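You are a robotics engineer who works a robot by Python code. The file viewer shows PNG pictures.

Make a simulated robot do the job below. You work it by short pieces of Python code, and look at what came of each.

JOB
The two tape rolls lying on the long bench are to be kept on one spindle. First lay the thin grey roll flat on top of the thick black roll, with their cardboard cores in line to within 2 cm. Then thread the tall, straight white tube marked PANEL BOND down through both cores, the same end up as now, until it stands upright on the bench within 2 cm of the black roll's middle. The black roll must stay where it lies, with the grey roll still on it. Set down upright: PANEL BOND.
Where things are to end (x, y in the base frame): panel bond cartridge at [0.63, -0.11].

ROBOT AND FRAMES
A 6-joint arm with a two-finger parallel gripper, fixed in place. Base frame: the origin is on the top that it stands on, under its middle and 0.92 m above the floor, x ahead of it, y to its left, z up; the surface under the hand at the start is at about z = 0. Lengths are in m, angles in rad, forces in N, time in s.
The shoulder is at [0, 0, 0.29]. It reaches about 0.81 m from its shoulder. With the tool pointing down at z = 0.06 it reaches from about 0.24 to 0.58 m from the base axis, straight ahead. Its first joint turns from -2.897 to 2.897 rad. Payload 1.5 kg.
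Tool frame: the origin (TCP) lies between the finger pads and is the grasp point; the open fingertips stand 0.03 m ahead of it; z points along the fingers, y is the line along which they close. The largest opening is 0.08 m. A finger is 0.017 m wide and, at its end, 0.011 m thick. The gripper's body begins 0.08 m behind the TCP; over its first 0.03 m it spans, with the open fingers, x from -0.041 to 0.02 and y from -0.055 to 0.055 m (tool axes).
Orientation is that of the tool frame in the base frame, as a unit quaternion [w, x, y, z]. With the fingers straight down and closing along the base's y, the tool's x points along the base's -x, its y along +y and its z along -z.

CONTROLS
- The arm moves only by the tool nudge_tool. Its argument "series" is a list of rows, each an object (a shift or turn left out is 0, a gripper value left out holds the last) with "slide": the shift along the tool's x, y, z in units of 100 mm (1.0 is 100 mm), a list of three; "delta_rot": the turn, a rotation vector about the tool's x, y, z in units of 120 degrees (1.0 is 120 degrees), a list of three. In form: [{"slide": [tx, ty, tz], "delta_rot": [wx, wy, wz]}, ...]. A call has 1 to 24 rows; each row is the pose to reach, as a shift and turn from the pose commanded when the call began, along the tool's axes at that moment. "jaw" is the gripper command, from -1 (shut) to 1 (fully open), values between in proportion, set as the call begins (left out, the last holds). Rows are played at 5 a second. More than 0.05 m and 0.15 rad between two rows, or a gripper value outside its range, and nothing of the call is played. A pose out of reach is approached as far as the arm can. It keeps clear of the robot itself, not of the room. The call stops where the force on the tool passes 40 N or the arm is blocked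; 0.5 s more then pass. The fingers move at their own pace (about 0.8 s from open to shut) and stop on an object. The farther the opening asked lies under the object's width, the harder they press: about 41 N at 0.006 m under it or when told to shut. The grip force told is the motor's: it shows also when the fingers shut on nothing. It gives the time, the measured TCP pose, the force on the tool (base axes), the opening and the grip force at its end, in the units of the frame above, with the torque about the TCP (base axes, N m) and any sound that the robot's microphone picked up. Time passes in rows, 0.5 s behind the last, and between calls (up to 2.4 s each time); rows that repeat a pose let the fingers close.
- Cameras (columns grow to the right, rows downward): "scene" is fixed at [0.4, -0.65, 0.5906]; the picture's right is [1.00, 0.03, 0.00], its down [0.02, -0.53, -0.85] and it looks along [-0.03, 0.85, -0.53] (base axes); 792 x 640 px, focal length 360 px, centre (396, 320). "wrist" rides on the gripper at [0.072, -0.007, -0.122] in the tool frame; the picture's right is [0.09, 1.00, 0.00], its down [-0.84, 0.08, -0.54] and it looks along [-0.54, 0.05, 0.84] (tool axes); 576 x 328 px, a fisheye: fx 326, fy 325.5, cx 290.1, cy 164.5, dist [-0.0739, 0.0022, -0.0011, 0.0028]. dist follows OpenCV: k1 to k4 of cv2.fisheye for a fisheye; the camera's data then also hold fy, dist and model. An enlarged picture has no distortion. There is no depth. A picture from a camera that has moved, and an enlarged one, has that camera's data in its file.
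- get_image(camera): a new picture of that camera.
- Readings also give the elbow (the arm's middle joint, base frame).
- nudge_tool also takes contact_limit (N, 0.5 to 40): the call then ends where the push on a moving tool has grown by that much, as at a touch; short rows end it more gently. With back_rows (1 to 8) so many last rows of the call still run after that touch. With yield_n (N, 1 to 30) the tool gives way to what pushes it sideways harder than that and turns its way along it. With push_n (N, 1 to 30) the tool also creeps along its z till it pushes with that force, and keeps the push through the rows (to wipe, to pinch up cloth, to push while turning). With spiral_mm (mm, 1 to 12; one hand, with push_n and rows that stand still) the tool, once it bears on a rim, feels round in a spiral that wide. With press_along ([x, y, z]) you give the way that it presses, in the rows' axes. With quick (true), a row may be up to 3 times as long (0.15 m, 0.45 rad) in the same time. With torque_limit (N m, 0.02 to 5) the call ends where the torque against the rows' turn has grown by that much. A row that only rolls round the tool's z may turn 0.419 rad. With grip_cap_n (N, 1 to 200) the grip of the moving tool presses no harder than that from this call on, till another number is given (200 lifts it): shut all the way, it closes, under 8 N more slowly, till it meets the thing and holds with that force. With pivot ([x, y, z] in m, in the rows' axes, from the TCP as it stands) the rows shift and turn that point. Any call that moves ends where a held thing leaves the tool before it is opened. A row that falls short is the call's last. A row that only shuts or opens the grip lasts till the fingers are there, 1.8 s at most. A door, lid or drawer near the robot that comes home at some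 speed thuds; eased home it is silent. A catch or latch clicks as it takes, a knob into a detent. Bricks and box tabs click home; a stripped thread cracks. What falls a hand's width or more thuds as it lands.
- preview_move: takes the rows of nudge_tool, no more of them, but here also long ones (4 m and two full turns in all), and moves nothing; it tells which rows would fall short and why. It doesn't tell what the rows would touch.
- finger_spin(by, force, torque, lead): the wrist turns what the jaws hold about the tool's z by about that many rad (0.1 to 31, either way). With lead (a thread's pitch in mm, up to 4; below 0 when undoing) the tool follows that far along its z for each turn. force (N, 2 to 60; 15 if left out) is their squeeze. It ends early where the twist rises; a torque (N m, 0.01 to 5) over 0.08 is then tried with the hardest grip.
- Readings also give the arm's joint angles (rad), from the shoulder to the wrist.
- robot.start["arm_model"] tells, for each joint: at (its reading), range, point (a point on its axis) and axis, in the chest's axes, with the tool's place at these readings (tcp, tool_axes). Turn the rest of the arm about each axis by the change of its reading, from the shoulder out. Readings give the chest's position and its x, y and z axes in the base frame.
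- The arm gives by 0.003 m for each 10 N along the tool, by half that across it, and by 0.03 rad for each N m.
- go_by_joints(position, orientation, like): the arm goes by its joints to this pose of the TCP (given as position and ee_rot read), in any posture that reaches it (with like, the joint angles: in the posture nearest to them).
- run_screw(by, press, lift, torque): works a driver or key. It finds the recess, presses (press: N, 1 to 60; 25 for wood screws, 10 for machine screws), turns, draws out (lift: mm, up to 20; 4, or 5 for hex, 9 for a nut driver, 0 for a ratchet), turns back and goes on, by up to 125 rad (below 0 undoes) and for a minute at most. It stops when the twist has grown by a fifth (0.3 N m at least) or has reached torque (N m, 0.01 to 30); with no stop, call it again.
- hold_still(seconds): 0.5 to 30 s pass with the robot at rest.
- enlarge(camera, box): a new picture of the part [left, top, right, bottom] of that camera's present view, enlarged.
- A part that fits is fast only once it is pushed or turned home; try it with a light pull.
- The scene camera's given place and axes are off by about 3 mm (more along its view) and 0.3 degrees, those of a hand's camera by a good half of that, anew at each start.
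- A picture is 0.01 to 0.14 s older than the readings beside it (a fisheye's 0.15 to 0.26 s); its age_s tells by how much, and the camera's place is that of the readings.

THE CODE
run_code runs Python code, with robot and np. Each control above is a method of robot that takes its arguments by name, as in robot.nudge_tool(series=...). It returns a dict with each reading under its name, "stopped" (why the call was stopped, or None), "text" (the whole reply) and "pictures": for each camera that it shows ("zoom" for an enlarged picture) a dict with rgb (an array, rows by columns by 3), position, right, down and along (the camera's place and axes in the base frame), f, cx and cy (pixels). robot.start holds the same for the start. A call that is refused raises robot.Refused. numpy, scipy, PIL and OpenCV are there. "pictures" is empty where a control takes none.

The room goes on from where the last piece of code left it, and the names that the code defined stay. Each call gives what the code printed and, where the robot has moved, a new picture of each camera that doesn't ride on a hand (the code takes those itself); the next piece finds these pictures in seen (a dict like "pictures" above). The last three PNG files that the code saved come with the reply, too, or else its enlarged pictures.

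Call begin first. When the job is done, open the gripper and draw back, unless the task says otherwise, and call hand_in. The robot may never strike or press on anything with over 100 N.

Request:
begin()

```text
The code runs in /workdir/runs/start0.
t: 0.0
position: [0.4065, -0.0987, 0.3461]
ee_rot: [0.0, 0.0, 1.0, 0.0]
force: [-1.0, -0.1, -0.2]
ft_torque: [0.01, 0.01, 0.02]
width: 0.0802
gripper_force: 0.1
joint angles: [0.237, 0.374, 0.0, 1.262, -0.571, 1.819, -0.81]
elbow: [0.1347, -0.0314, 0.5603]
chest position: [0.0005, 0.0002, 0.2908]
chest axes: [[1.0, 0.0004, 0.0], [-0.0004, 1.0, 0.0], [0.0, 0.0, 1.0]]
at 0 s; pictures: scene
```

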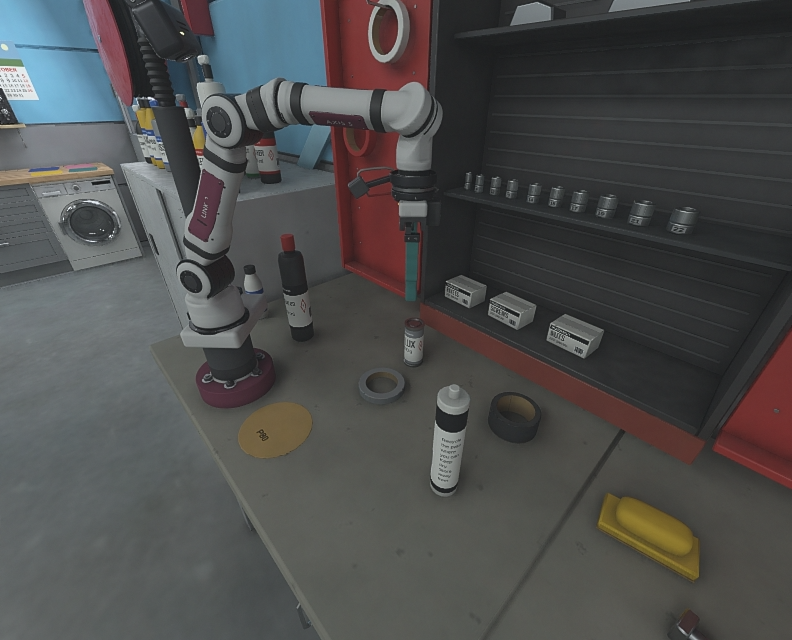

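```python
print(robot.start.keys())
print(robot.start['arm_model'])
print(robot.start['text'])
for k,v in robot.start['pictures'].items():
    print(k,{a:b for a,b in v.items() if a!='rgb'})
from PIL import Image
r=robot.enlarge(camera='scene',box=[340,300,560,510])
Image.fromarray(r['pictures']['zoom']['rgb']).save('z1.png')
print({a:b for a,b in r['pictures']['zoom'].items() if a!='rgb'})
w=robot.get_image(camera='wrist')
Image.fromarray(w['pictures']['wrist']['rgb']).save('w.png')
print({a:b for a,b in w['pictures']['wrist'].items() if a!='rgb'})
```

```text
dict_keys(['stopped', 'text', 't', 'position', 'ee_rot', 'force', 'ft_torque', 'width', 'gripper_force', 'joint angles', 'elbow', 'chest position', 'chest axes', 'pictures', 'arm_model'])
{'at': [0.23771, 0.3735, 0.0, 1.2624, -0.57072, 1.81933, -0.80913], 'range': [[-2.86234, 2.86234], [-1.46608, 2.05949], [0.0, 0.0], [0.03491, 2.56563], [-2.86234, 2.86234], [-2.86234, 2.86234], [-3.00197, 3.00197]], 'point': [[0.0, 0.0, -0.1], [0.0, 0.0, 0.0], [0.0319, -0.0077, 0.0838], [0.1335, -0.0323, 0.2684], [0.2223, -0.0538, 0.2925], [0.407, -0.0986, 0.2801], [0.407, -0.0985, 0.2101]], 'axis': [[0.0, 0.0, -1.0], [0.2354, 0.9719, 0.0], [0.0, 0.0, 0.0], [0.2354, 0.9719, 0.0], [0.9698, -0.2349, -0.065], [0.6271, 0.5979, -0.4993], [0.0009, 0.0005, -1.0]], 'slides': [False, False, False, False, False, False, False], 'tcp': [0.4072, -0.0985, 0.0551], 'tool_axes': [[-1.0, -0.0002, -0.0009], [-0.0001, 1.0, 0.0005], [0.0009, 0.0005, -1.0]]}
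t: 0.0
position: [0.4065, -0.0987, 0.3461]
ee_rot: [0.0, 0.0, 1.0, 0.0]
force: [-1.0, -0.1, -0.2]
ft_torque: [0.01, 0.01, 0.02]
width: 0.0802
gripper_force: 0.1
joint angles: [0.237, 0.374, 0.0, 1.262, -0.571, 1.819, -0.81]
elbow: [0.1347, -0.0314, 0.5603]
chest position: [0.0005, 0.0002, 0.2908]
chest axes: [[1.0, 0.0004, 0.0], [-0.0004, 1.0, 0.0], [0.0, 0.0, 1.0]]
scene {'position': array([ 0.4   , -0.65  ,  0.5906]), 'right': array([0.9996, 0.0298, 0.    ]), 'down': array([ 0.0157, -0.5279, -0.8492]), 'along': array([-0.0253,  0.8488, -0.5281]), 'f': 359.8, 'cx': 396.0, 'cy': 320.0, 'age_s': 0.102}
wrist {'position': array([ 0.3348, -0.1053,  0.4655]), 'right': array([-9.310e-02,  9.957e-01, -9.000e-04]), 'down': array([0.8361, 0.0788, 0.5429]), 'along': array([ 0.5406,  0.0498, -0.8398]), 'f': 326.0, 'cx': 290.1, 'cy': 164.5, 'fy': 325.5, 'dist': array([-0.0739,  0.0022, -0.0011,  0.0028]), 'model': 'fisheye', 'age_s': 0.246}
{'position': array([ 0.4   , -0.65  ,  0.5906]), 'right': array([0.9996, 0.0298, 0.    ]), 'down': array([ 0.0157, -0.5279, -0.8492]), 'along': array([-0.0253,  0.8488, -0.5281]), 'f': 1096.4, 'cx': 231.4, 'cy': 61.0, 'age_s': 0.102}
{'position': array([ 0.3348, -0.1053,  0.4655]), 'right': array([-9.310e-02,  9.957e-01, -9.000e-04]), 'down': array([0.8361, 0.0788, 0.5429]), 'along': array([ 0.5406,  0.0498, -0.8398]), 'f': 326.0, 'cx': 290.1, 'cy': 164.5, 'fy': 325.5, 'dist': array([-0.0739,  0.0022, -0.0011,  0.0028]), 'model': 'fisheye', 'age_s': 0.246}
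at 0 s; pictures: z1.png, w.png
```

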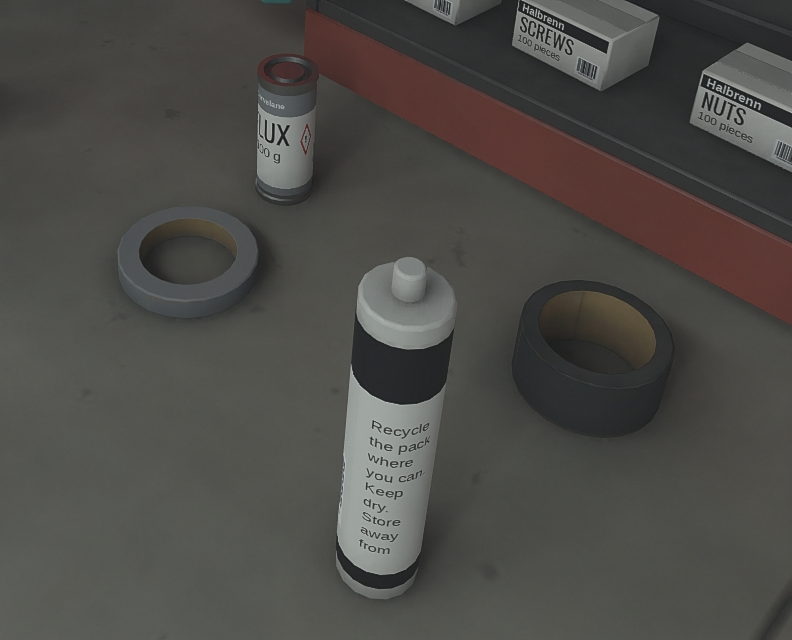

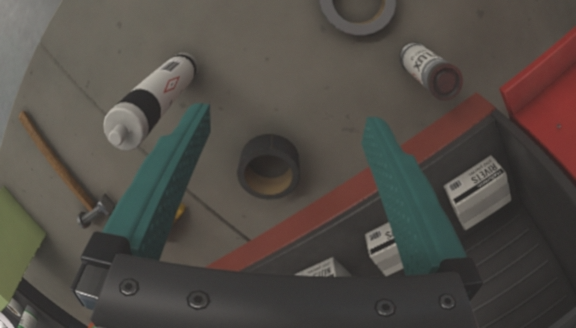

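```python
import cv2
from scipy.spatial.transform import Rotation as Rot
from PIL import Image, ImageDraw
def ray(cam,u,v):
    if cam.get('model')=='fisheye':
        K=np.array([[cam['f'],0,cam['cx']],[0,cam['fy'],cam['cy']],[0,0,1.]])
        p=cv2.fisheye.undistortPoints(np.array([[[u,v]]],float),K,np.array(cam['dist'],float)).ravel()
        x,y=p
    else:
        x=(u-cam['cx'])/cam['f']; y=(v-cam['cy'])/cam['f']
    d=x*np.array(cam['right'])+y*np.array(cam['down'])+np.array(cam['along'])
    return d/np.linalg.norm(d)
def onz(cam,u,v,z=0):
    d=ray(cam,u,v); p=np.array(cam['position']); return p+d*(z-p[2])/d[2]
def proj(cam,P):
    P=np.atleast_2d(P)-np.array(cam['position'])
    c=np.stack([P@np.array(cam['right']),P@np.array(cam['down']),P@np.array(cam['along'])],1)
    if cam.get('model')=='fisheye':
        r=np.hypot(c[:,0],c[:,1]); th=np.arctan2(r,c[:,2]); k=cam['dist']
        td=th*(1+k[0]*th**2+k[1]*th**4+k[2]*th**6+k[3]*th**8)
        s=td/np.maximum(r,1e-9)
        return np.stack([cam['cx']+cam['f']*c[:,0]*s,cam['cy']+cam['fy']*c[:,1]*s],1)
    return np.stack([cam['cx']+cam['f']*c[:,0]/c[:,2],cam['cy']+cam['f']*c[:,1]/c[:,2]],1)
def tri(obs):
    A=np.zeros((3,3));b=np.zeros(3)
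    for cam,u,v in obs:
        d=ray(cam,u,v);M=np.eye(3)-np.outer(d,d);A+=M;b+=M@np.array(cam['position'])
    P=np.linalg.solve(A,b)
    return P,[np.linalg.norm(np.cross(P-np.array(c['position']),ray(c,u,v))) for c,u,v in obs]
Z1=r['pictures']['zoom'];W0=w['pictures']['wrist'];S0=robot.start['pictures']['scene']
np.set_printoptions(precision=4,suppress=True)
print('tube tip',tri([(Z1,409,265),(W0,115,137)]))
print('black top',tri([(Z1,596,333),(W0,269,174)]))
print('tube bottom',onz(Z1,377,599),onz(Z1,337,565),onz(Z1,419,570))
print('grey',[onz(Z1,*p,0.02) for p in [(118,255),(258,252),(190,207),(185,300)]],onz(Z1,185,318))
print('black',[onz(Z1,*p,0.05) for p in [(519,325),(674,345),(590,280),(600,388)]],onz(Z1,600,436))
print('flux',onz(Z1,284,204), tri([(Z1,288,70),(W0,447,82)]))
print('cab', onz(Z1,306,76), onz(Z1,791,322), onz(S0,695,463))
for nm,box in [('a',[350,355,415,415]),('b',[480,385,550,450]),('c',[400,375,500,505])]:
    q=robot.enlarge(camera='scene',box=box); globals()['Z'+nm]=q['pictures']['zoom']; Image.fromarray(q['pictures']['zoom']['rgb']).save(nm+'.png')
```

```text
tube tip (array([ 0.472 , -0.255 ,  0.2312]), [np.float64(0.0011607745712216575), np.float64(0.0011607745712217316)])
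black top (array([ 0.6293, -0.1114,  0.0429]), [np.float64(0.0012696543055361706), np.float64(0.0012696543055363422)])
tube bottom [ 0.472  -0.2789  0.    ] [ 0.4503 -0.2584  0.    ] [ 0.498  -0.2602  0.    ]
grey [array([ 0.2941, -0.0172,  0.02  ]), array([ 0.4014, -0.0106,  0.02  ]), array([0.3458, 0.0418, 0.02  ]), array([ 0.3487, -0.064 ,  0.02  ])] [ 0.3481 -0.0621  0.    ]
black [array([ 0.5776, -0.1117,  0.05  ]), array([ 0.6763, -0.1267,  0.05  ]), array([ 0.6361, -0.0665,  0.05  ]), array([ 0.6182, -0.1647,  0.05  ])] [ 0.6281 -0.1606  0.    ]
flux [0.4228 0.0724 0.    ] (array([0.422 , 0.0951, 0.1187]), [np.float64(0.0013730708392171104), np.float64(0.0013730708392171286)])
cab [0.447  0.2731 0.    ] [ 0.7952 -0.0529  0.    ] [ 0.9538 -0.1971  0.    ]
at 0 s; pictures: a.png, b.png, c.png
```

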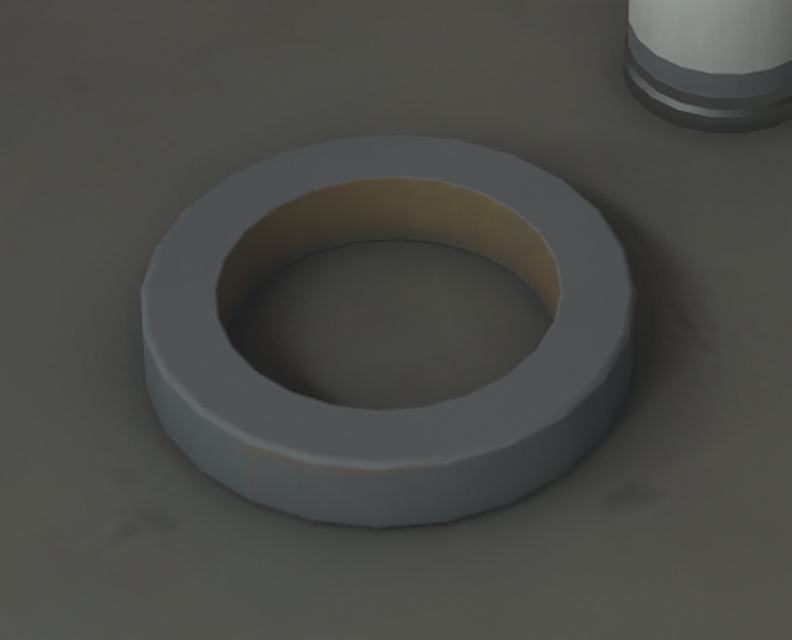

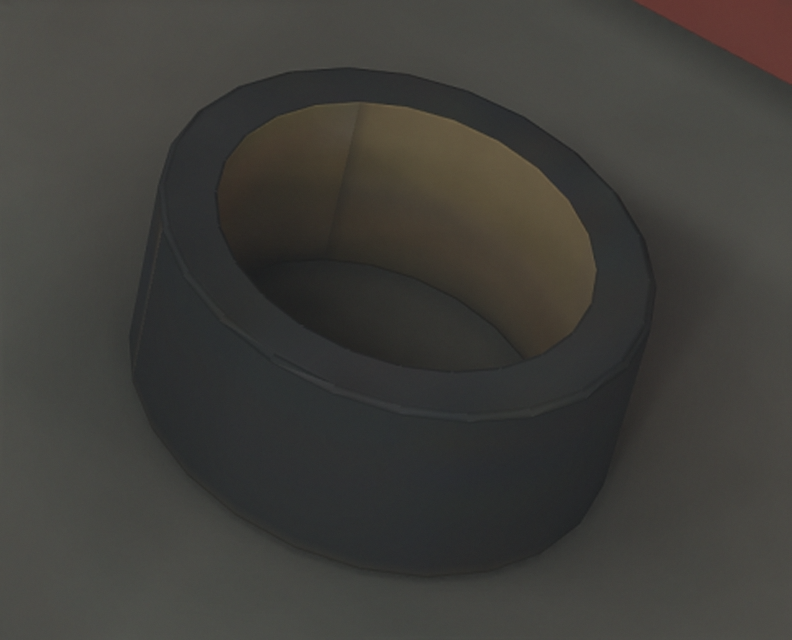

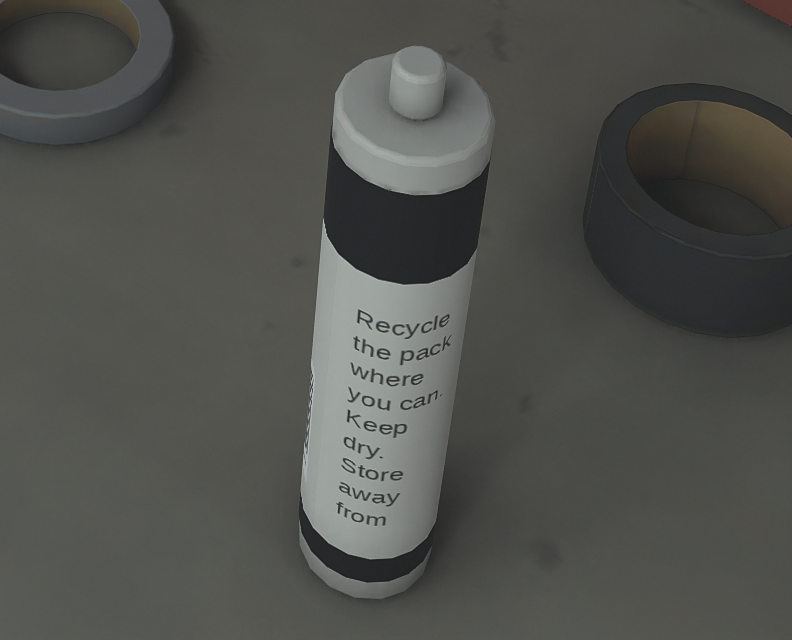

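```python
from scipy.optimize import least_squares
def fitc(cam,pts,z):
    P=np.array([onz(cam,u,v,z)[:2] for u,v in pts])
    f=lambda p:np.linalg.norm(P-p[:2],axis=1)-p[2]
    s=least_squares(f,[*P.mean(0),0.04]); return s.x, np.abs(s.fun).max()
g_in=[(217,295),(240,232),(300,193),(395,177),(480,193),(540,235),(561,290),(535,355),(470,397),(385,409),(300,394),(240,352)]
g_out=[(142,295),(180,215),(270,157),(400,135),(510,155),(600,212),(634,290),(600,380),(505,447),(378,470),(245,443),(165,372)]
g_bot=[(200,468),(310,520),(378,527),(450,521),(565,470)]
g_inbot=[(260,277),(320,250),(395,239),(480,254),(530,285)]
for z in (0.016,0.018,0.02): print('grey',z,fitc(Za,g_in,z),fitc(Za,g_out,z))
print(fitc(Za,g_bot+[(150,400),(620,405)],0),fitc(Za,g_inbot,0))
b_in=[(217,200),(235,147),(290,110),(360,102),(450,120),(540,175),(585,228),(596,275),(575,332),(520,364),(455,372),(360,352),(270,298),(232,250)]
b_out=[(161,200),(178,138),(240,87),(350,68),(470,90),(580,157),(640,230),(656,290),(630,360),(560,407),(470,421),(350,400),(230,328),(180,262)]
b_bot=[(135,380),(180,460),(270,535),(370,570),(430,577),(490,571),(545,553),(585,515)]
for z in (0.044,0.048,0.05): print('black',z,fitc(Zb,b_in,z),fitc(Zb,b_out,z))
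print(fitc(Zb,b_bot,0))
t_top=[(335,100),(345,72),(375,56),(470,80),(490,105),(492,130),(465,157),(425,167),(375,155),(345,130)]
for z in (0.21,0.215,0.22): print('tube',z,fitc(Zc,t_top,z))
print(fitc(Zc,[(300,548),(310,572),(335,592),(370,599),(400,593),(422,575),(431,552)],0))

def q2R(q): return Rot.from_quat([q[1],q[2],q[3],q[0]]).as_matrix()
def R2q(R):
    q=Rot.from_matrix(R).as_quat(); return [q[3],q[0],q[1],q[2]]
def ori(az,lean):
    # az: heading (deg) toward which the fingers lean; closing line horizontal
    R0=np.array([[-1,0,0],[0,1,0],[0,0,-1.]])
    return Rot.from_euler('z',az,degrees=True).as_matrix()@Rot.from_euler('y',-lean,degrees=True).as_matrix()@R0
print(ori(0,25))
ST={'p':np.array(robot.start['position'],float),'R':q2R(robot.start['ee_rot']),'last':robot.start}
def rows_to(p,R,step=0.02,astep=0.08,hold=0,p0=None,R0=None):
    p0=ST['p'] if p0 is None else p0; R0=ST['R'] if R0 is None else R0
    d=R0.T@(np.array(p)-p0); rv=Rot.from_matrix(R0.T@R).as_rotvec()
    n=max(1,int(np.ceil(np.linalg.norm(d)/step)),int(np.ceil(np.linalg.norm(rv)/astep)))
    rows=[{'slide':(d*i/n/0.1).tolist(),'delta_rot':(rv*i/n/np.radians(120)).tolist()} for i in range(1,n+1)]
    return rows+[rows[-1]]*hold
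def prev(p,R):
    return robot.preview_move(series=rows_to(p,R,10,10))['text']
for a,L in [(-10,15),(-10,20),(-10,25)]:
    print(a,L,prev([0.637,-0.066,0.08],ori(a,L)))
print(prev([0.63,-0.11,0.28],ori(-10,45)))
```

```text
grey 0.016 (array([ 0.3472, -0.0055,  0.0384]), np.float64(0.0008411119156720992)) (array([ 0.3471, -0.007 ,  0.0546]), np.float64(0.0009189737336433371))
grey 0.018 (array([ 0.3474, -0.0078,  0.0382]), np.float64(0.000838184272262267)) (array([ 0.3473, -0.0092,  0.0544]), np.float64(0.0009157750781927931))
grey 0.02 (array([ 0.3476, -0.01  ,  0.0381]), np.float64(0.0008352566290919794)) (array([ 0.3475, -0.0114,  0.0542]), np.float64(0.0009125764227547045))
(array([ 0.3471, -0.0082,  0.0542]), np.float64(0.00030384198776692295)) (array([ 0.3468, -0.0109,  0.0404]), np.float64(0.00022947875420450264))
black 0.044 (array([ 0.6311, -0.1093,  0.0381]), np.float64(0.0008715683732937116)) (array([ 0.6309, -0.1102,  0.0498]), np.float64(0.0006453288336536675))
black 0.048 (array([ 0.6294, -0.1133,  0.0378]), np.float64(0.0008651902656802504)) (array([ 0.6292, -0.1142,  0.0494]), np.float64(0.0006406063397870407))
black 0.05 (array([ 0.6285, -0.1153,  0.0377]), np.float64(0.000862001211896106)) (array([ 0.6283, -0.1161,  0.0492]), np.float64(0.0006382450927320607))
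(array([ 0.6302, -0.1125,  0.0494]), np.float64(0.0004909658316760851))
tube 0.21 (array([ 0.4736, -0.2528,  0.0239]), np.float64(0.0009609628626235205))
tube 0.215 (array([ 0.4727, -0.258 ,  0.0235]), np.float64(0.0009483385463370415))
tube 0.22 (array([ 0.4717, -0.2632,  0.0232]), np.float64(0.0009357142301390613))
(array([ 0.4732, -0.2551,  0.0243]), np.float64(0.00046648423576553175))
[[-0.9063  0.      0.4226]
 [ 0.      1.      0.    ]
 [-0.4226  0.     -0.9063]]
-10 15 every row is in reach
-10 20 every row is in reach
-10 25 every row is in reach
every row is in reach
at 0 s; pictures: scene
```

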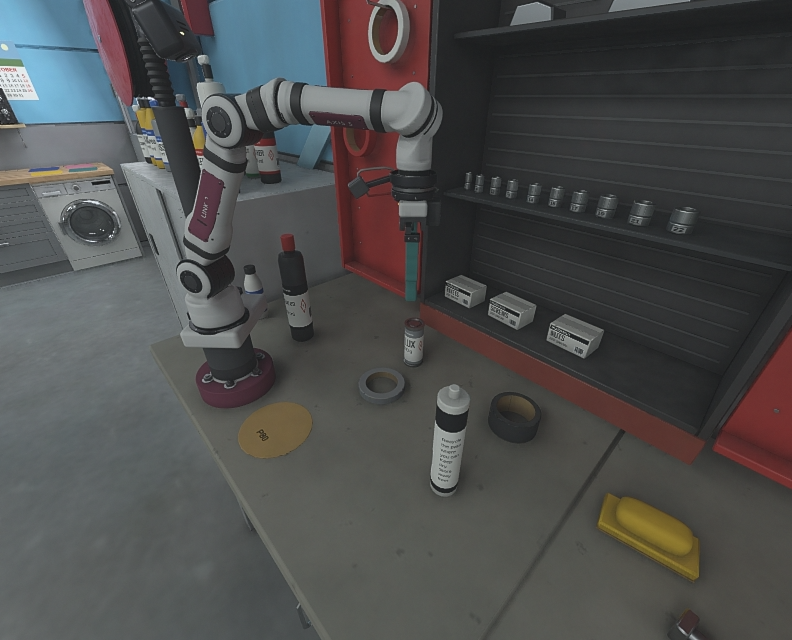

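```python
def show(r):
    print('t',r['t'],'stop',r['stopped'],'p',np.array(r['position']),'F',r['force'],'T',r['ft_torque'],'w',r['width'],'gf',r['gripper_force'],'q',r['joint angles'])
    for l in r['text'].split('\n'):
        if any(k in l.lower() for k in ('sound','heard','thud','click','short')): print('   ',l)
def move(p,R=None,step=0.02,astep=0.08,hold=1,quiet=False,**kw):
    R=ST['R'] if R is None else R
    p=np.array(p,float)
    p0,R0=ST['p'].copy(),ST['R'].copy()
    rv=Rot.from_matrix(R0.T@R).as_rotvec()
    n=max(1,int(np.ceil(np.linalg.norm(p-p0)/step)),int(np.ceil(np.linalg.norm(rv)/astep)))
    k=int(np.ceil(n/(23-hold)))
    for i in range(1,k+1):
        pi=p0+(p-p0)*i/k; Ri=R0@Rot.from_rotvec(rv*i/k).as_matrix()
        r=robot.nudge_tool(series=rows_to(pi,Ri,step,astep,hold if i==k else 0),**kw)
        ST['last']=r
        if r['stopped']:
            ST['p']=np.array(r['position']);ST['R']=q2R(r['ee_rot']); show(r); print(r['text']); return r
        ST['p']=pi;ST['R']=Ri
    if not quiet:
        show(r); print('   err',np.array(r['position'])-p,Rot.from_matrix(q2R(r['ee_rot'])@R.T).as_rotvec())
    return r
def jaw(wd,n=5,**kw):
    r=robot.nudge_tool(series=[{'slide':[0,0,0]}]*n,jaw=float(np.clip(wd/0.04-1,-1,1)),**kw); ST['last']=r; show(r); return r
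def wpic(name='w.png',scale=2):
    c=robot.get_image(camera='wrist')['pictures']['wrist']
    im=Image.fromarray(c['rgb']); im.resize((im.width*scale,im.height*scale),Image.BICUBIC).save(name); return c
def zoom(cam,box,name):
    c=robot.enlarge(camera=cam,box=box)['pictures']['zoom']; Image.fromarray(c['rgb']).save(name); return c
def circ(c,r,z,n=72):
    a=np.linspace(0,2*np.pi,n); return np.stack([c[0]+r*np.cos(a),c[1]+r*np.sin(a),np.full(n,z)],1)
def overlay(cam,curves,name,scale=2):
    im=Image.fromarray(cam['rgb']); im=im.resize((im.width*scale,im.height*scale),Image.BICUBIC); d=ImageDraw.Draw(im)
    for C in curves:
        for u,v in (proj(cam,C)+0.5*(1-1/scale))*scale: d.ellipse([u-1,v-1,u+1,v+1],fill=(0,255,0))
    im.save(name)
G=np.array([0.3471,-0.0085]);B=np.array([0.630,-0.1125]);T=np.array([0.4732,-0.2551])
AZ=10;RG=ori(AZ,18);U=RG[:,1].copy()
print(U)
pg=np.array([*G,0])+0.0462*U
r=move([0.335,0.02,0.16],RG)
print(r['text'])
W1=wpic()
overlay(W1,[circ(G,0.0382,0.018),circ(G,0.0543,0.018),circ(B,0.038,0.047),circ(B,0.0494,0.047),circ(T,0.024,0.213)],'o.png')
```

```text
[-0.1736  0.9848  0.    ]
t 2.9 stop None p [0.3344 0.0195 0.1596] F [-0.1, 0.1, 0.1] T [-0.01, 0.0, -0.01] w 0.0802 gf 0.1 q [-0.033, 0.157, 0.0, 2.353, 0.037, 0.372, -0.354]
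   err [-0.0006 -0.0005 -0.0004] [-0.0035 -0.0006  0.0013]
t: 2.9
position: [0.3344, 0.0195, 0.1596]
ee_rot: [0.156, -0.087, 0.984, 0.012]
force: [-0.1, 0.1, 0.1]
ft_torque: [-0.01, 0.0, -0.01]
width: 0.0802
gripper_force: 0.1
joint angles: [-0.033, 0.157, 0.0, 2.353, 0.037, 0.372, -0.354]
elbow: [0.0771, 0.0032, 0.5835]
joints allow a turn about the tool's z of: [3.316, -2.618]
chest position: [0.0005, 0.0002, 0.2908]
chest axes: [[1.0, 0.0, 0.0], [0.0, 1.0, 0.0], [0.0, 0.0, 1.0]]
at 3 s; pictures: scene, w.png, o.png
```

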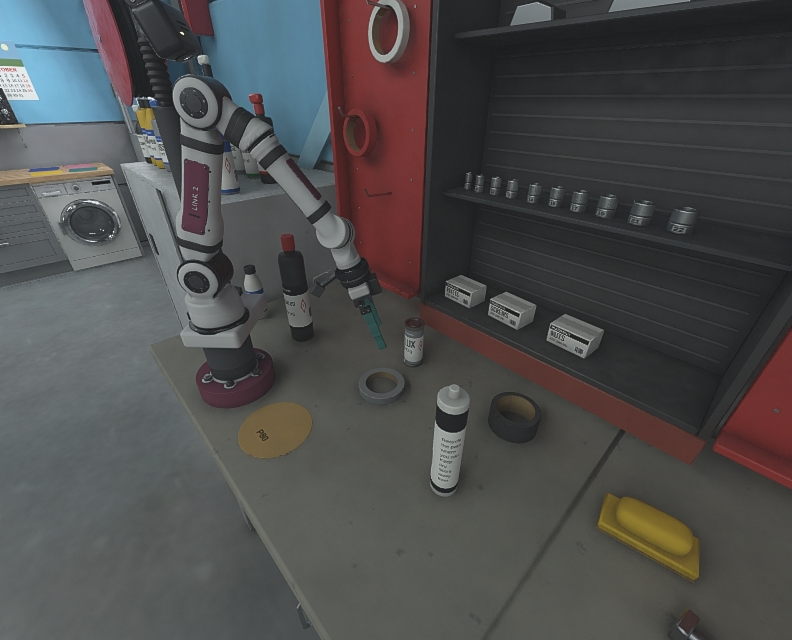

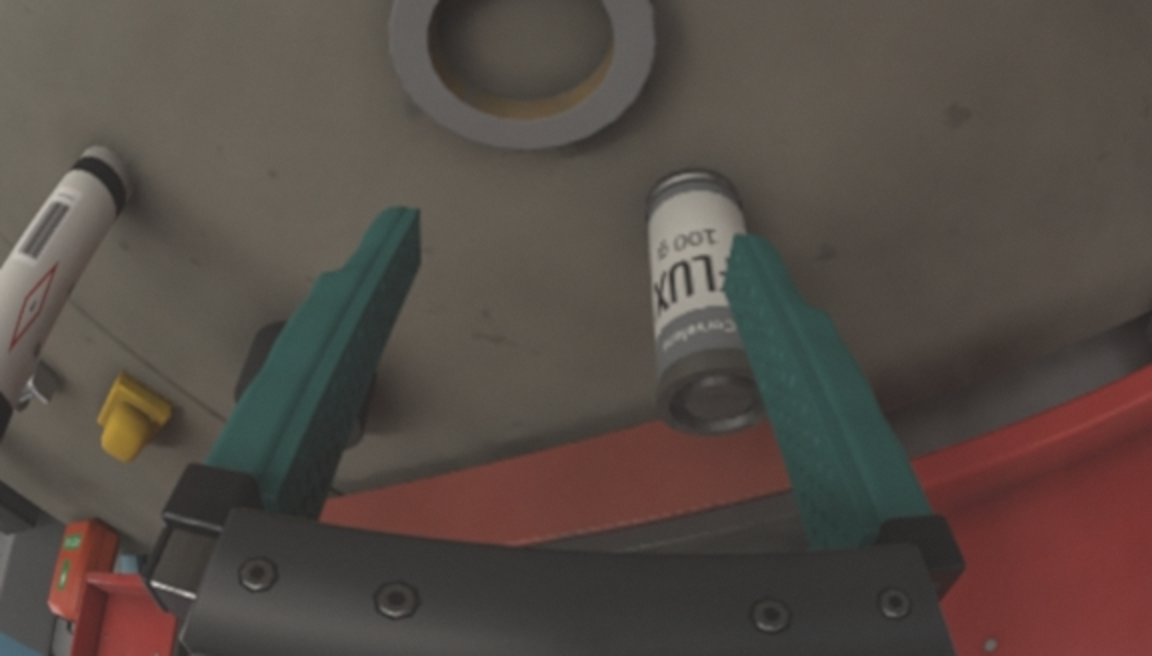

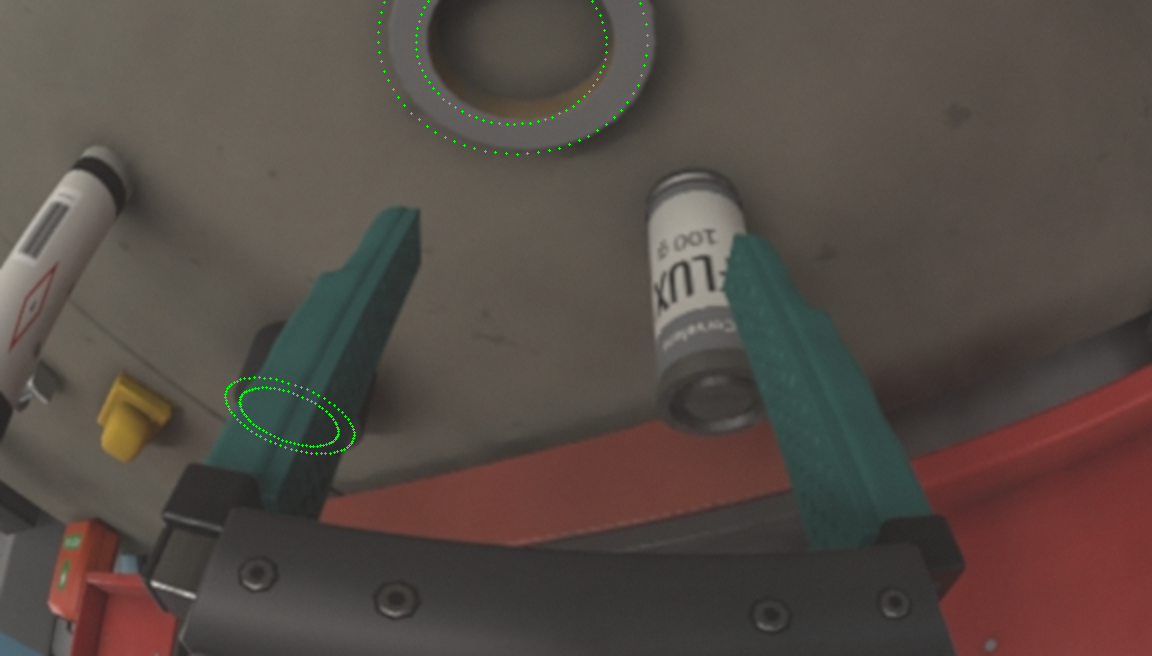

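```python
AM=robot.start['arm_model'];CH=np.array(robot.start['chest position'])
def fk(q,pts=False):
    R=np.eye(3);t=np.zeros(3);out=[]
    for i in range(7):
        a=np.array(AM['axis'][i]);p=np.array(AM['point'][i])
        out.append(R@p+t+CH)
        if np.linalg.norm(a)<0.5: continue
        Ri=Rot.from_rotvec(a/np.linalg.norm(a)*(q[i]-AM['at'][i])).as_matrix()
        t=t+R@(p-Ri@p);R=R@Ri
    P=R@np.array(AM['tcp'])+t+CH; RR=R@np.array(AM['tool_axes']).T
    return (P,RR,out) if pts else (P,RR)
idx=[0,1,3,4,5,6]
def ik(p,R,q0):
    def f(x):
        q=np.zeros(7);q[idx]=x;P,RR=fk(q)
        return np.r_[P-p,0.3*Rot.from_matrix(RR@R.T).as_rotvec()]
    s=least_squares(f,np.array(q0)[idx]);q=np.zeros(7);q[idx]=s.x;return q,np.linalg.norm(s.fun)
print(fk(ST['last']['joint angles'])[0])
def sim(way,q=None,n=5):
    q=np.array(ST['last']['joint angles']) if q is None else q
    p0,R0=ST['p'],ST['R']
    for p,R in way:
        p=np.array(p,float);rv=Rot.from_matrix(R0.T@R).as_rotvec()
        for i in range(1,n+1):
            q,e=ik(p0+(p-p0)*i/n,R0@Rot.from_rotvec(rv*i/n).as_matrix(),q)
            print('  ',np.round(q[idx],2),round(e,4))
        print(' at',p,'elbow',fk(q,True)[2][3],'wrist',fk(q,True)[2][5]);p0,R0=p,R
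    return q
for az,L in [(10,18),(35,14),(50,12)]:
    R=ori(az,L);u=R[:,1];print(az,L)
    tip=np.array([*G,0.005])+0.0462*u; p1=tip-0.03*R[:,2]
    p2=p1+np.array([*(B-G),0.047])
    sim([(p1+[0,0,0.1],R),(p1,R),(p1+[0,0,0.1],R),(p2+[0,0,0.05],R),(p2,R)],n=2)
# refit grey from the wrist picture
gi=[(432,15),(428,40),(440,78),(475,107),(520,119),(565,112),(600,85),(614,45),(608,12)]
go=[(390,20),(391,55),(410,98),(460,135),(525,149),(590,136),(635,98),(654,50),(652,15)]
h=lambda L:[((u+.5)/2-.5,(v+.5)/2-.5) for u,v in L]
print(fitc(W1,h(gi),0.018),fitc(W1,h(go),0.018))
```

```text
[0.3352 0.0205 0.1602]
10 18
   [-0.06  0.19  2.38  0.06  0.31 -0.32] 0.0
   [-0.09  0.23  2.39  0.07  0.24 -0.27] 0.0
 at [0.3299 0.0354 0.1335] elbow [0.0976 0.0089 0.5761] wrist [0.2615 0.0234 0.3475]
   [-0.09  0.41  2.42  1.45  0.03 -1.55] 0.0
   [-0.09  0.6   2.41  2.94  0.21 -3.13] 0.0
 at [0.3299 0.0354 0.0335] elbow [0.1944 0.0174 0.521 ] wrist [0.2613 0.0234 0.2475]
   [-0.09  0.41  2.42  1.45  0.03 -1.55] 0.0
   [-0.09  0.23  2.39  0.07  0.24 -0.27] 0.0
 at [0.3299 0.0354 0.1335] elbow [0.0976 0.0089 0.5761] wrist [0.2615 0.0234 0.3475]
   [ 0.07  0.57  1.8   0.03  0.54 -0.52] 0.0
   [ 0.15  1.06  0.86 -0.17  1.09 -0.67] 0.0
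 at [ 0.6128 -0.0686  0.1305] elbow [ 0.2738 -0.0404  0.4115] wrist [ 0.5444 -0.0807  0.3445]
   [ 0.15  1.1   0.88 -0.15  1.02 -0.66] 0.0
   [ 0.15  1.14  0.89 -0.12  0.96 -0.65] 0.0
 at [ 0.6128 -0.0686  0.0805] elbow [ 0.2822 -0.0416  0.3898] wrist [ 0.5444 -0.0807  0.2945]
35 14
   [ 0.    0.19  2.36  0.21  0.4  -0.77] 0.0
   [ 0.02  0.23  2.36  0.29  0.44 -1.1 ] 0.0
 at [0.3147 0.0252 0.1341] elbow [ 0.0986 -0.002   0.5759] wrist [ 0.2701 -0.0061  0.3524]
   [ 0.02  0.4   2.39  0.7   0.24 -1.43] 0.0
   [ 0.02  0.59  2.38  1.71  0.17 -2.41] 0.0
 at [0.3147 0.0252 0.0341] elbow [ 0.1925 -0.0043  0.5232] wrist [ 0.27   -0.0061  0.2524]
   [ 0.02  0.4   2.39  0.7   0.24 -1.43] 0.0
   [ 0.02  0.23  2.36  0.29  0.44 -1.1 ] 0.0
 at [0.3147 0.0252 0.1341] elbow [ 0.0986 -0.002   0.5759] wrist [ 0.2701 -0.0061  0.3524]
   [ 0.14  0.59  1.74  0.08  0.75 -1.16] 0.0
   [ 0.2   1.14  0.69 -0.19  1.36 -1.26] 0.0
 at [ 0.5976 -0.0788  0.1311] elbow [ 0.2797 -0.0555  0.3902] wrist [ 0.5529 -0.1101  0.3494]
   [ 0.2   1.17  0.72 -0.16  1.29 -1.24] 0.0
   [ 0.2   1.2   0.73 -0.14  1.23 -1.24] 0.0
 at [ 0.5976 -0.0788  0.0811] elbow [ 0.2857 -0.0567  0.3705] wrist [ 0.5529 -0.1101  0.2994]
50 12
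   [ 0.03  0.19  2.35  0.23  0.45 -0.98] 0.0
   [ 0.07  0.25  2.33  0.24  0.55 -1.41] 0.0
 at [0.3077 0.0164 0.1343] elbow [ 0.1023 -0.007   0.5745] wrist [ 0.2776 -0.0195  0.3544]
   [ 0.07  0.41  2.36  0.51  0.35 -1.6 ] 0.0
   [ 0.07  0.59  2.35  1.09  0.21 -2.13] 0.0
 at [0.3077 0.0164 0.0343] elbow [ 0.1925 -0.0135  0.5229] wrist [ 0.2776 -0.0195  0.2544]
   [ 0.07  0.41  2.36  0.51  0.35 -1.6 ] 0.0
   [ 0.07  0.25  2.33  0.24  0.55 -1.41] 0.0
 at [0.3077 0.0164 0.1343] elbow [ 0.1023 -0.007   0.5745] wrist [ 0.2776 -0.0195  0.3544]
   [ 0.17  0.61  1.69  0.04  0.87 -1.46] 0.0
   [ 0.22  1.22  0.5  -0.27  1.58 -1.59] 0.0
 at [ 0.5906 -0.0876  0.1313] elbow [ 0.2858 -0.0628  0.3652] wrist [ 0.5605 -0.1235  0.3514]
   [ 0.22  1.24  0.55 -0.24  1.49 -1.57] 0.0
   [ 0.22  1.28  0.57 -0.21  1.43 -1.56] 0.0
 at [ 0.5906 -0.0876  0.0813] elbow [ 0.2894 -0.0636  0.3489] wrist [ 0.5605 -0.1235  0.3014]
(array([ 0.3446, -0.0049,  0.0372]), np.float64(0.00043948565456435745)) (array([ 0.3447, -0.0054,  0.0533]), np.float64(0.0005307053239896817))
at 3 s; pictures: none, as the robot has not moved
```

```python
G=np.array([0.346,-0.006])
RG=ori(48,14);U=RG[:,1].copy()
tip=np.array([*G,0.005])+0.0462*U; pg=tip-0.03*RG[:,2]
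r=move(pg+[0,0,0.11],RG)
r=move(pg-0.05*RG[:,2],RG,step=0.01)
robot.hold_still(seconds=0.5)
W2=wpic()
overlay(W2,[circ(G,0.0382,0.018),circ(G,0.0543,0.018)],'o.png')
```

```text
t 5.2 stop None p [0.3092 0.0212 0.1431] F [-0.9, 0.5, 0.5] T [-0.03, -0.04, -0.03] w 0.0802 gf 0.1 q [0.077, 0.206, 0.0, 2.346, 0.295, 0.553, -1.436]
   err [ 0.0024  0.0017 -0.001 ] [ 0.0017 -0.0031  0.0047]
t 7.0 stop None p [0.3003 0.0116 0.0827] F [1.0, -0.5, 0.6] T [0.0, 0.01, 0.02] w 0.0802 gf 0.0 q [0.112, 0.398, 0.0, 2.407, 0.735, 0.319, -1.815]
   err [0.0016 0.0011 0.0001] [-0.0005 -0.0019  0.0009]
at 7 s; pictures: scene, w.png, o.png
```

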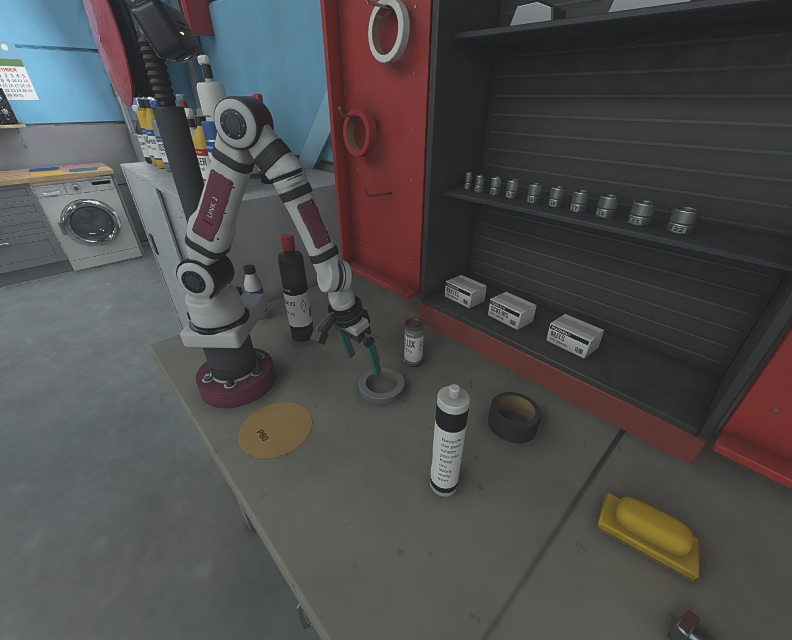

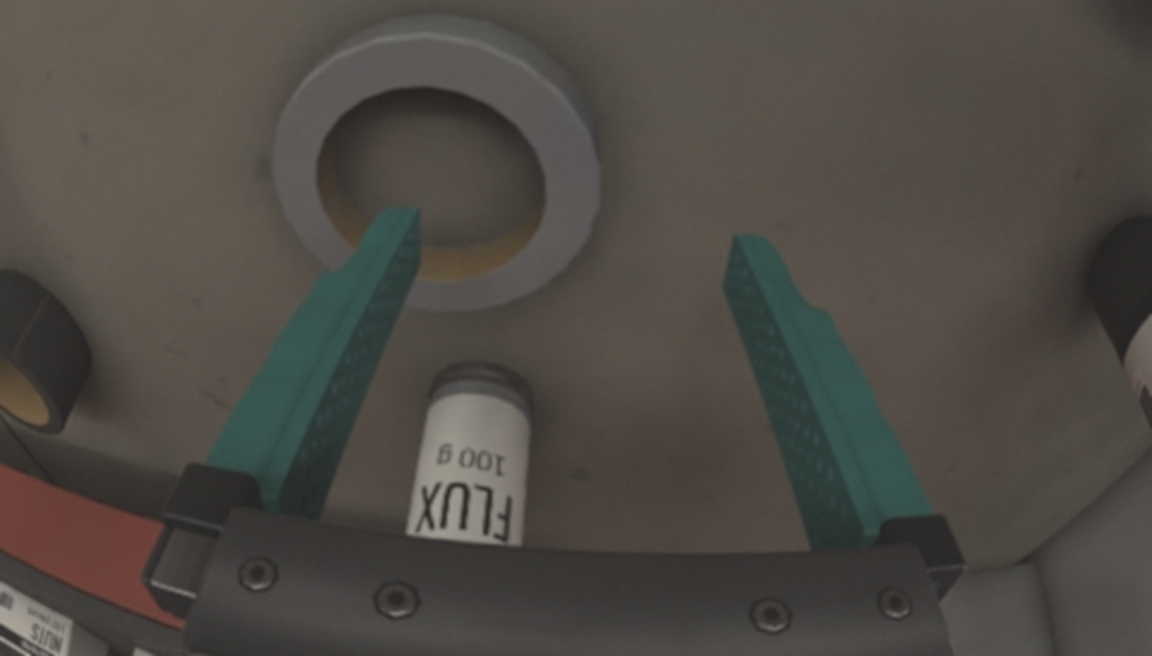

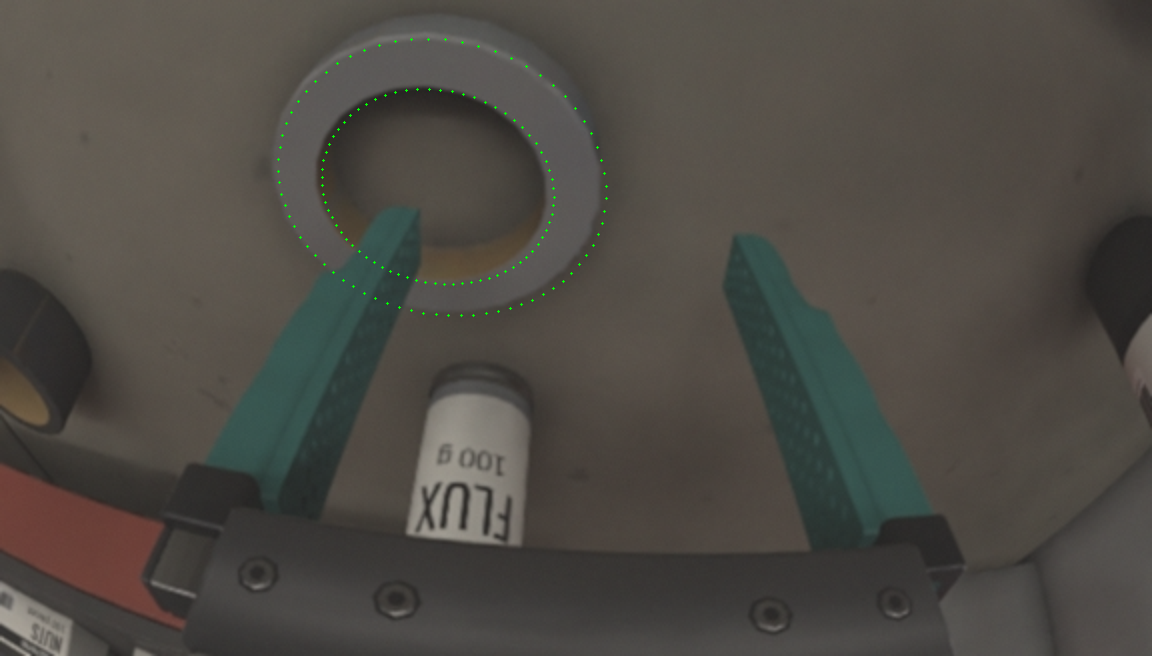

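```python
gi=[(317,170),(328,128),(365,99),(420,87),(475,99),(520,129),(546,180),(540,228),(505,266),(450,281),(335,222)]
go=[(273,165),(290,103),(345,53),(420,33),(500,52),(565,105),(601,180),(580,252),(520,298),(450,311),(300,240)]
for z in (0.014,0.018): print(fitc(W2,h(gi),z),fitc(W2,h(go),z))
L=ST['last'];P=np.array(L['position']);R=q2R(L['ee_rot'])
print(2*proj(W2,[P+R@np.array([x,y,0.03]) for x in (0.0085,-0.0085) for y in (-0.04,0.04)]))
G=np.array([0.3465,-0.0075])
tip=np.array([*G,0.0052])+0.0462*U; pg=tip-0.03*RG[:,2]
jaw(0.045)
r=move(pg-0.025*RG[:,2],RG,step=0.008)
r=move(pg,RG,step=0.004,contact_limit=5,hold=2)
W3=wpic()
zoom('scene',[330,330,430,420],'z.png')
```

```text
(array([ 0.3492, -0.0067,  0.0388]), np.float64(0.001244365225065401)) (array([ 0.3491, -0.0073,  0.0553]), np.float64(0.0008809545461749002))
(array([ 0.3465, -0.0082,  0.0379]), np.float64(0.001214930209196309)) (array([ 0.3464, -0.0087,  0.0539]), np.float64(0.0008601158815688542))
[[425.5101 213.5301]
 [731.9615 239.6052]
 [426.3216 271.3471]
 [719.6741 295.2323]]
t 9.0 stop None p [0.3004 0.0115 0.0822] F [-0.1, 0.2, -0.1] T [0.0, 0.0, 0.0] w 0.0452 gf 0.1 q [0.112, 0.4, 0.0, 2.407, 0.74, 0.318, -1.819]
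t 10.3 stop None p [0.3052 0.0145 0.0569] F [0.8, -0.1, 0.2] T [0.01, -0.02, 0.0] w 0.0452 gf 0.1 q [0.099, 0.499, 0.0, 2.388, 1.012, 0.26, -2.058]
   err [ 0.0019  0.001  -0.0017] [ 0.0009 -0.0013  0.0048]
t 12.3 stop None p [0.308  0.0185 0.0333] F [-0.4, -0.1, 0.5] T [0.01, 0.0, 0.0] w 0.0452 gf 0.0 q [0.082, 0.595, 0.0, 2.367, 1.367, 0.229, -2.386]
   err [ 0.0007  0.0005 -0.001 ] [-0.0013 -0.      0.001 ]
at 12 s; pictures: scene, w.png, z.png
```

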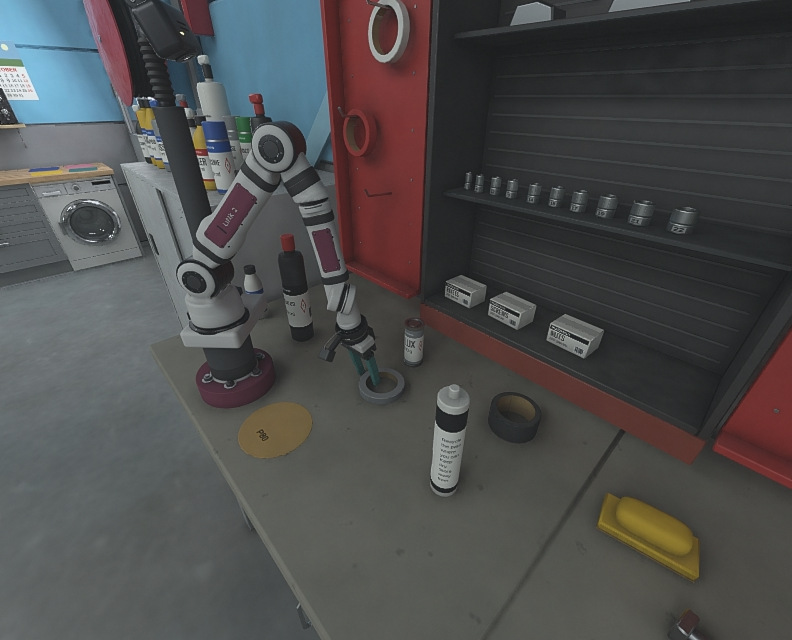

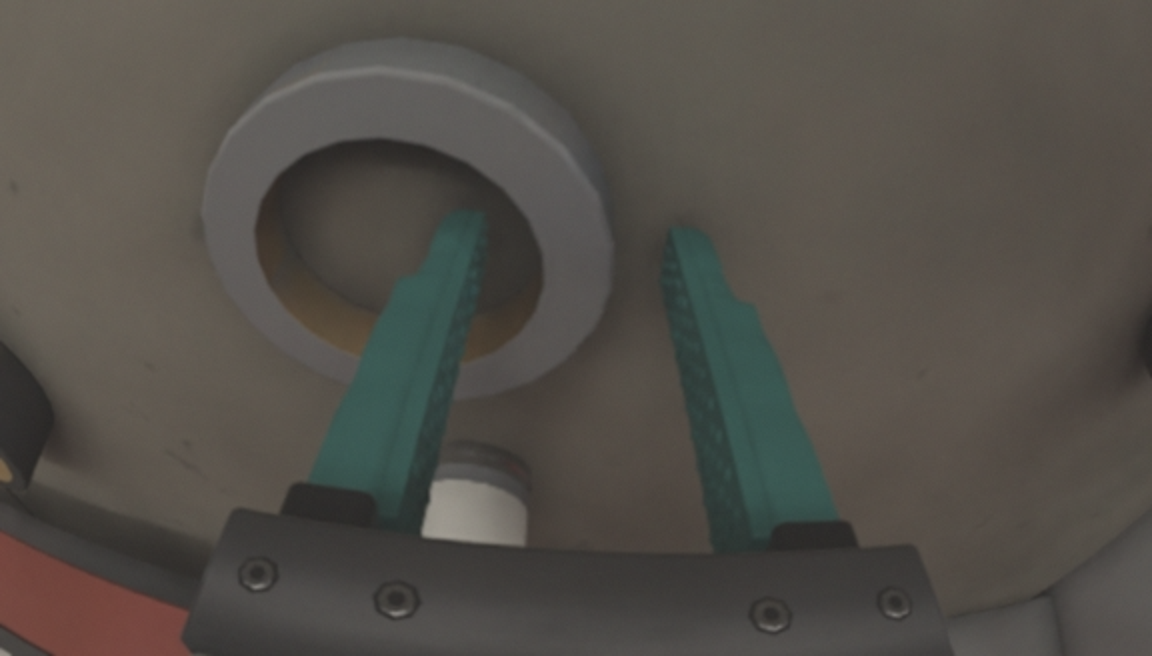

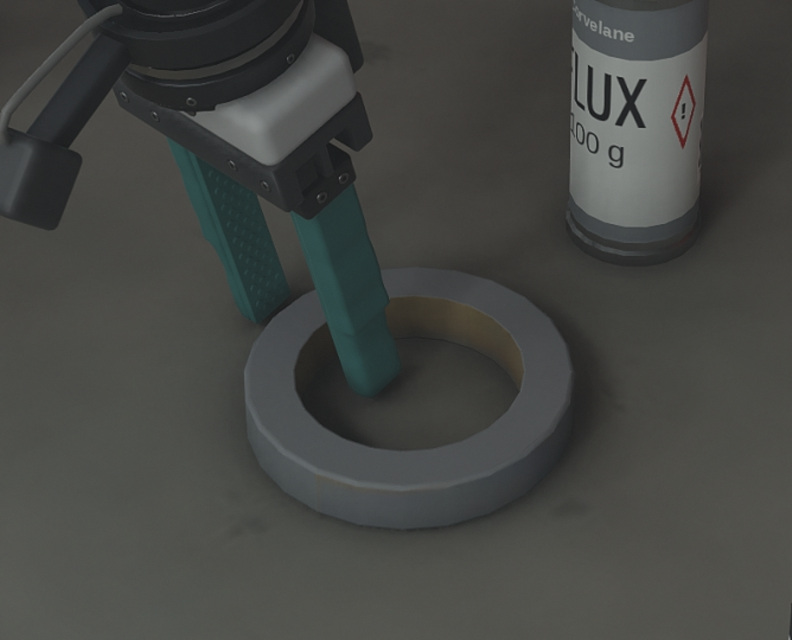

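```python
jaw(0.026,n=3)
jaw(0.0,n=7,grip_cap_n=35)
F0=robot.hold_still(seconds=1.0);show(F0)
PGRIP=np.array(F0['position']);RGRIP=q2R(F0['ee_rot'])
W4=wpic('w4.png')
r=move(ST['p']+[0,0,0.03],step=0.005)
F1=robot.hold_still(seconds=1.0);show(F1)
W5=wpic('w5.png')
Z5=zoom('scene',[330,330,430,420],'z.png')
```

```text
t 13.4 stop None p [0.308  0.0185 0.0332] F [0.3, -0.5, 0.5] T [-0.02, -0.02, -0.01] w 0.026 gf 0.1 q [0.082, 0.595, 0.0, 2.367, 1.368, 0.227, -2.386]
t 15.4 stop None p [0.3081 0.0185 0.0332] F [-0.2, 0.6, 0.5] T [0.05, 0.05, -0.04] w 0.0189 gf 31.9 q [0.08, 0.595, 0.0, 2.367, 1.372, 0.227, -2.389]
t 16.4 stop None p [0.3081 0.0186 0.0332] F [0.3, 0.9, 0.2] T [-0.03, 0.01, 0.02] w 0.0189 gf 32.0 q [0.08, 0.595, 0.0, 2.367, 1.372, 0.227, -2.391]
t 17.9 stop None p [0.3075 0.0165 0.0631] F [0.3, 0.3, -0.9] T [0.03, 0.05, -0.01] w 0.0189 gf 32.5 q [0.086, 0.48, 0.0, 2.377, 0.909, 0.274, -1.946]
   err [ 0.0002 -0.0015 -0.0012] [0.0001 0.0006 0.0049]
t 18.9 stop None p [0.3075 0.0166 0.0628] F [0.7, -0.1, -0.9] T [0.03, 0.01, -0.01] w 0.0189 gf 32.2 q [0.087, 0.482, 0.0, 2.377, 0.911, 0.274, -1.95]
at 19 s; pictures: scene, w4.png, w5.png, z.png
```

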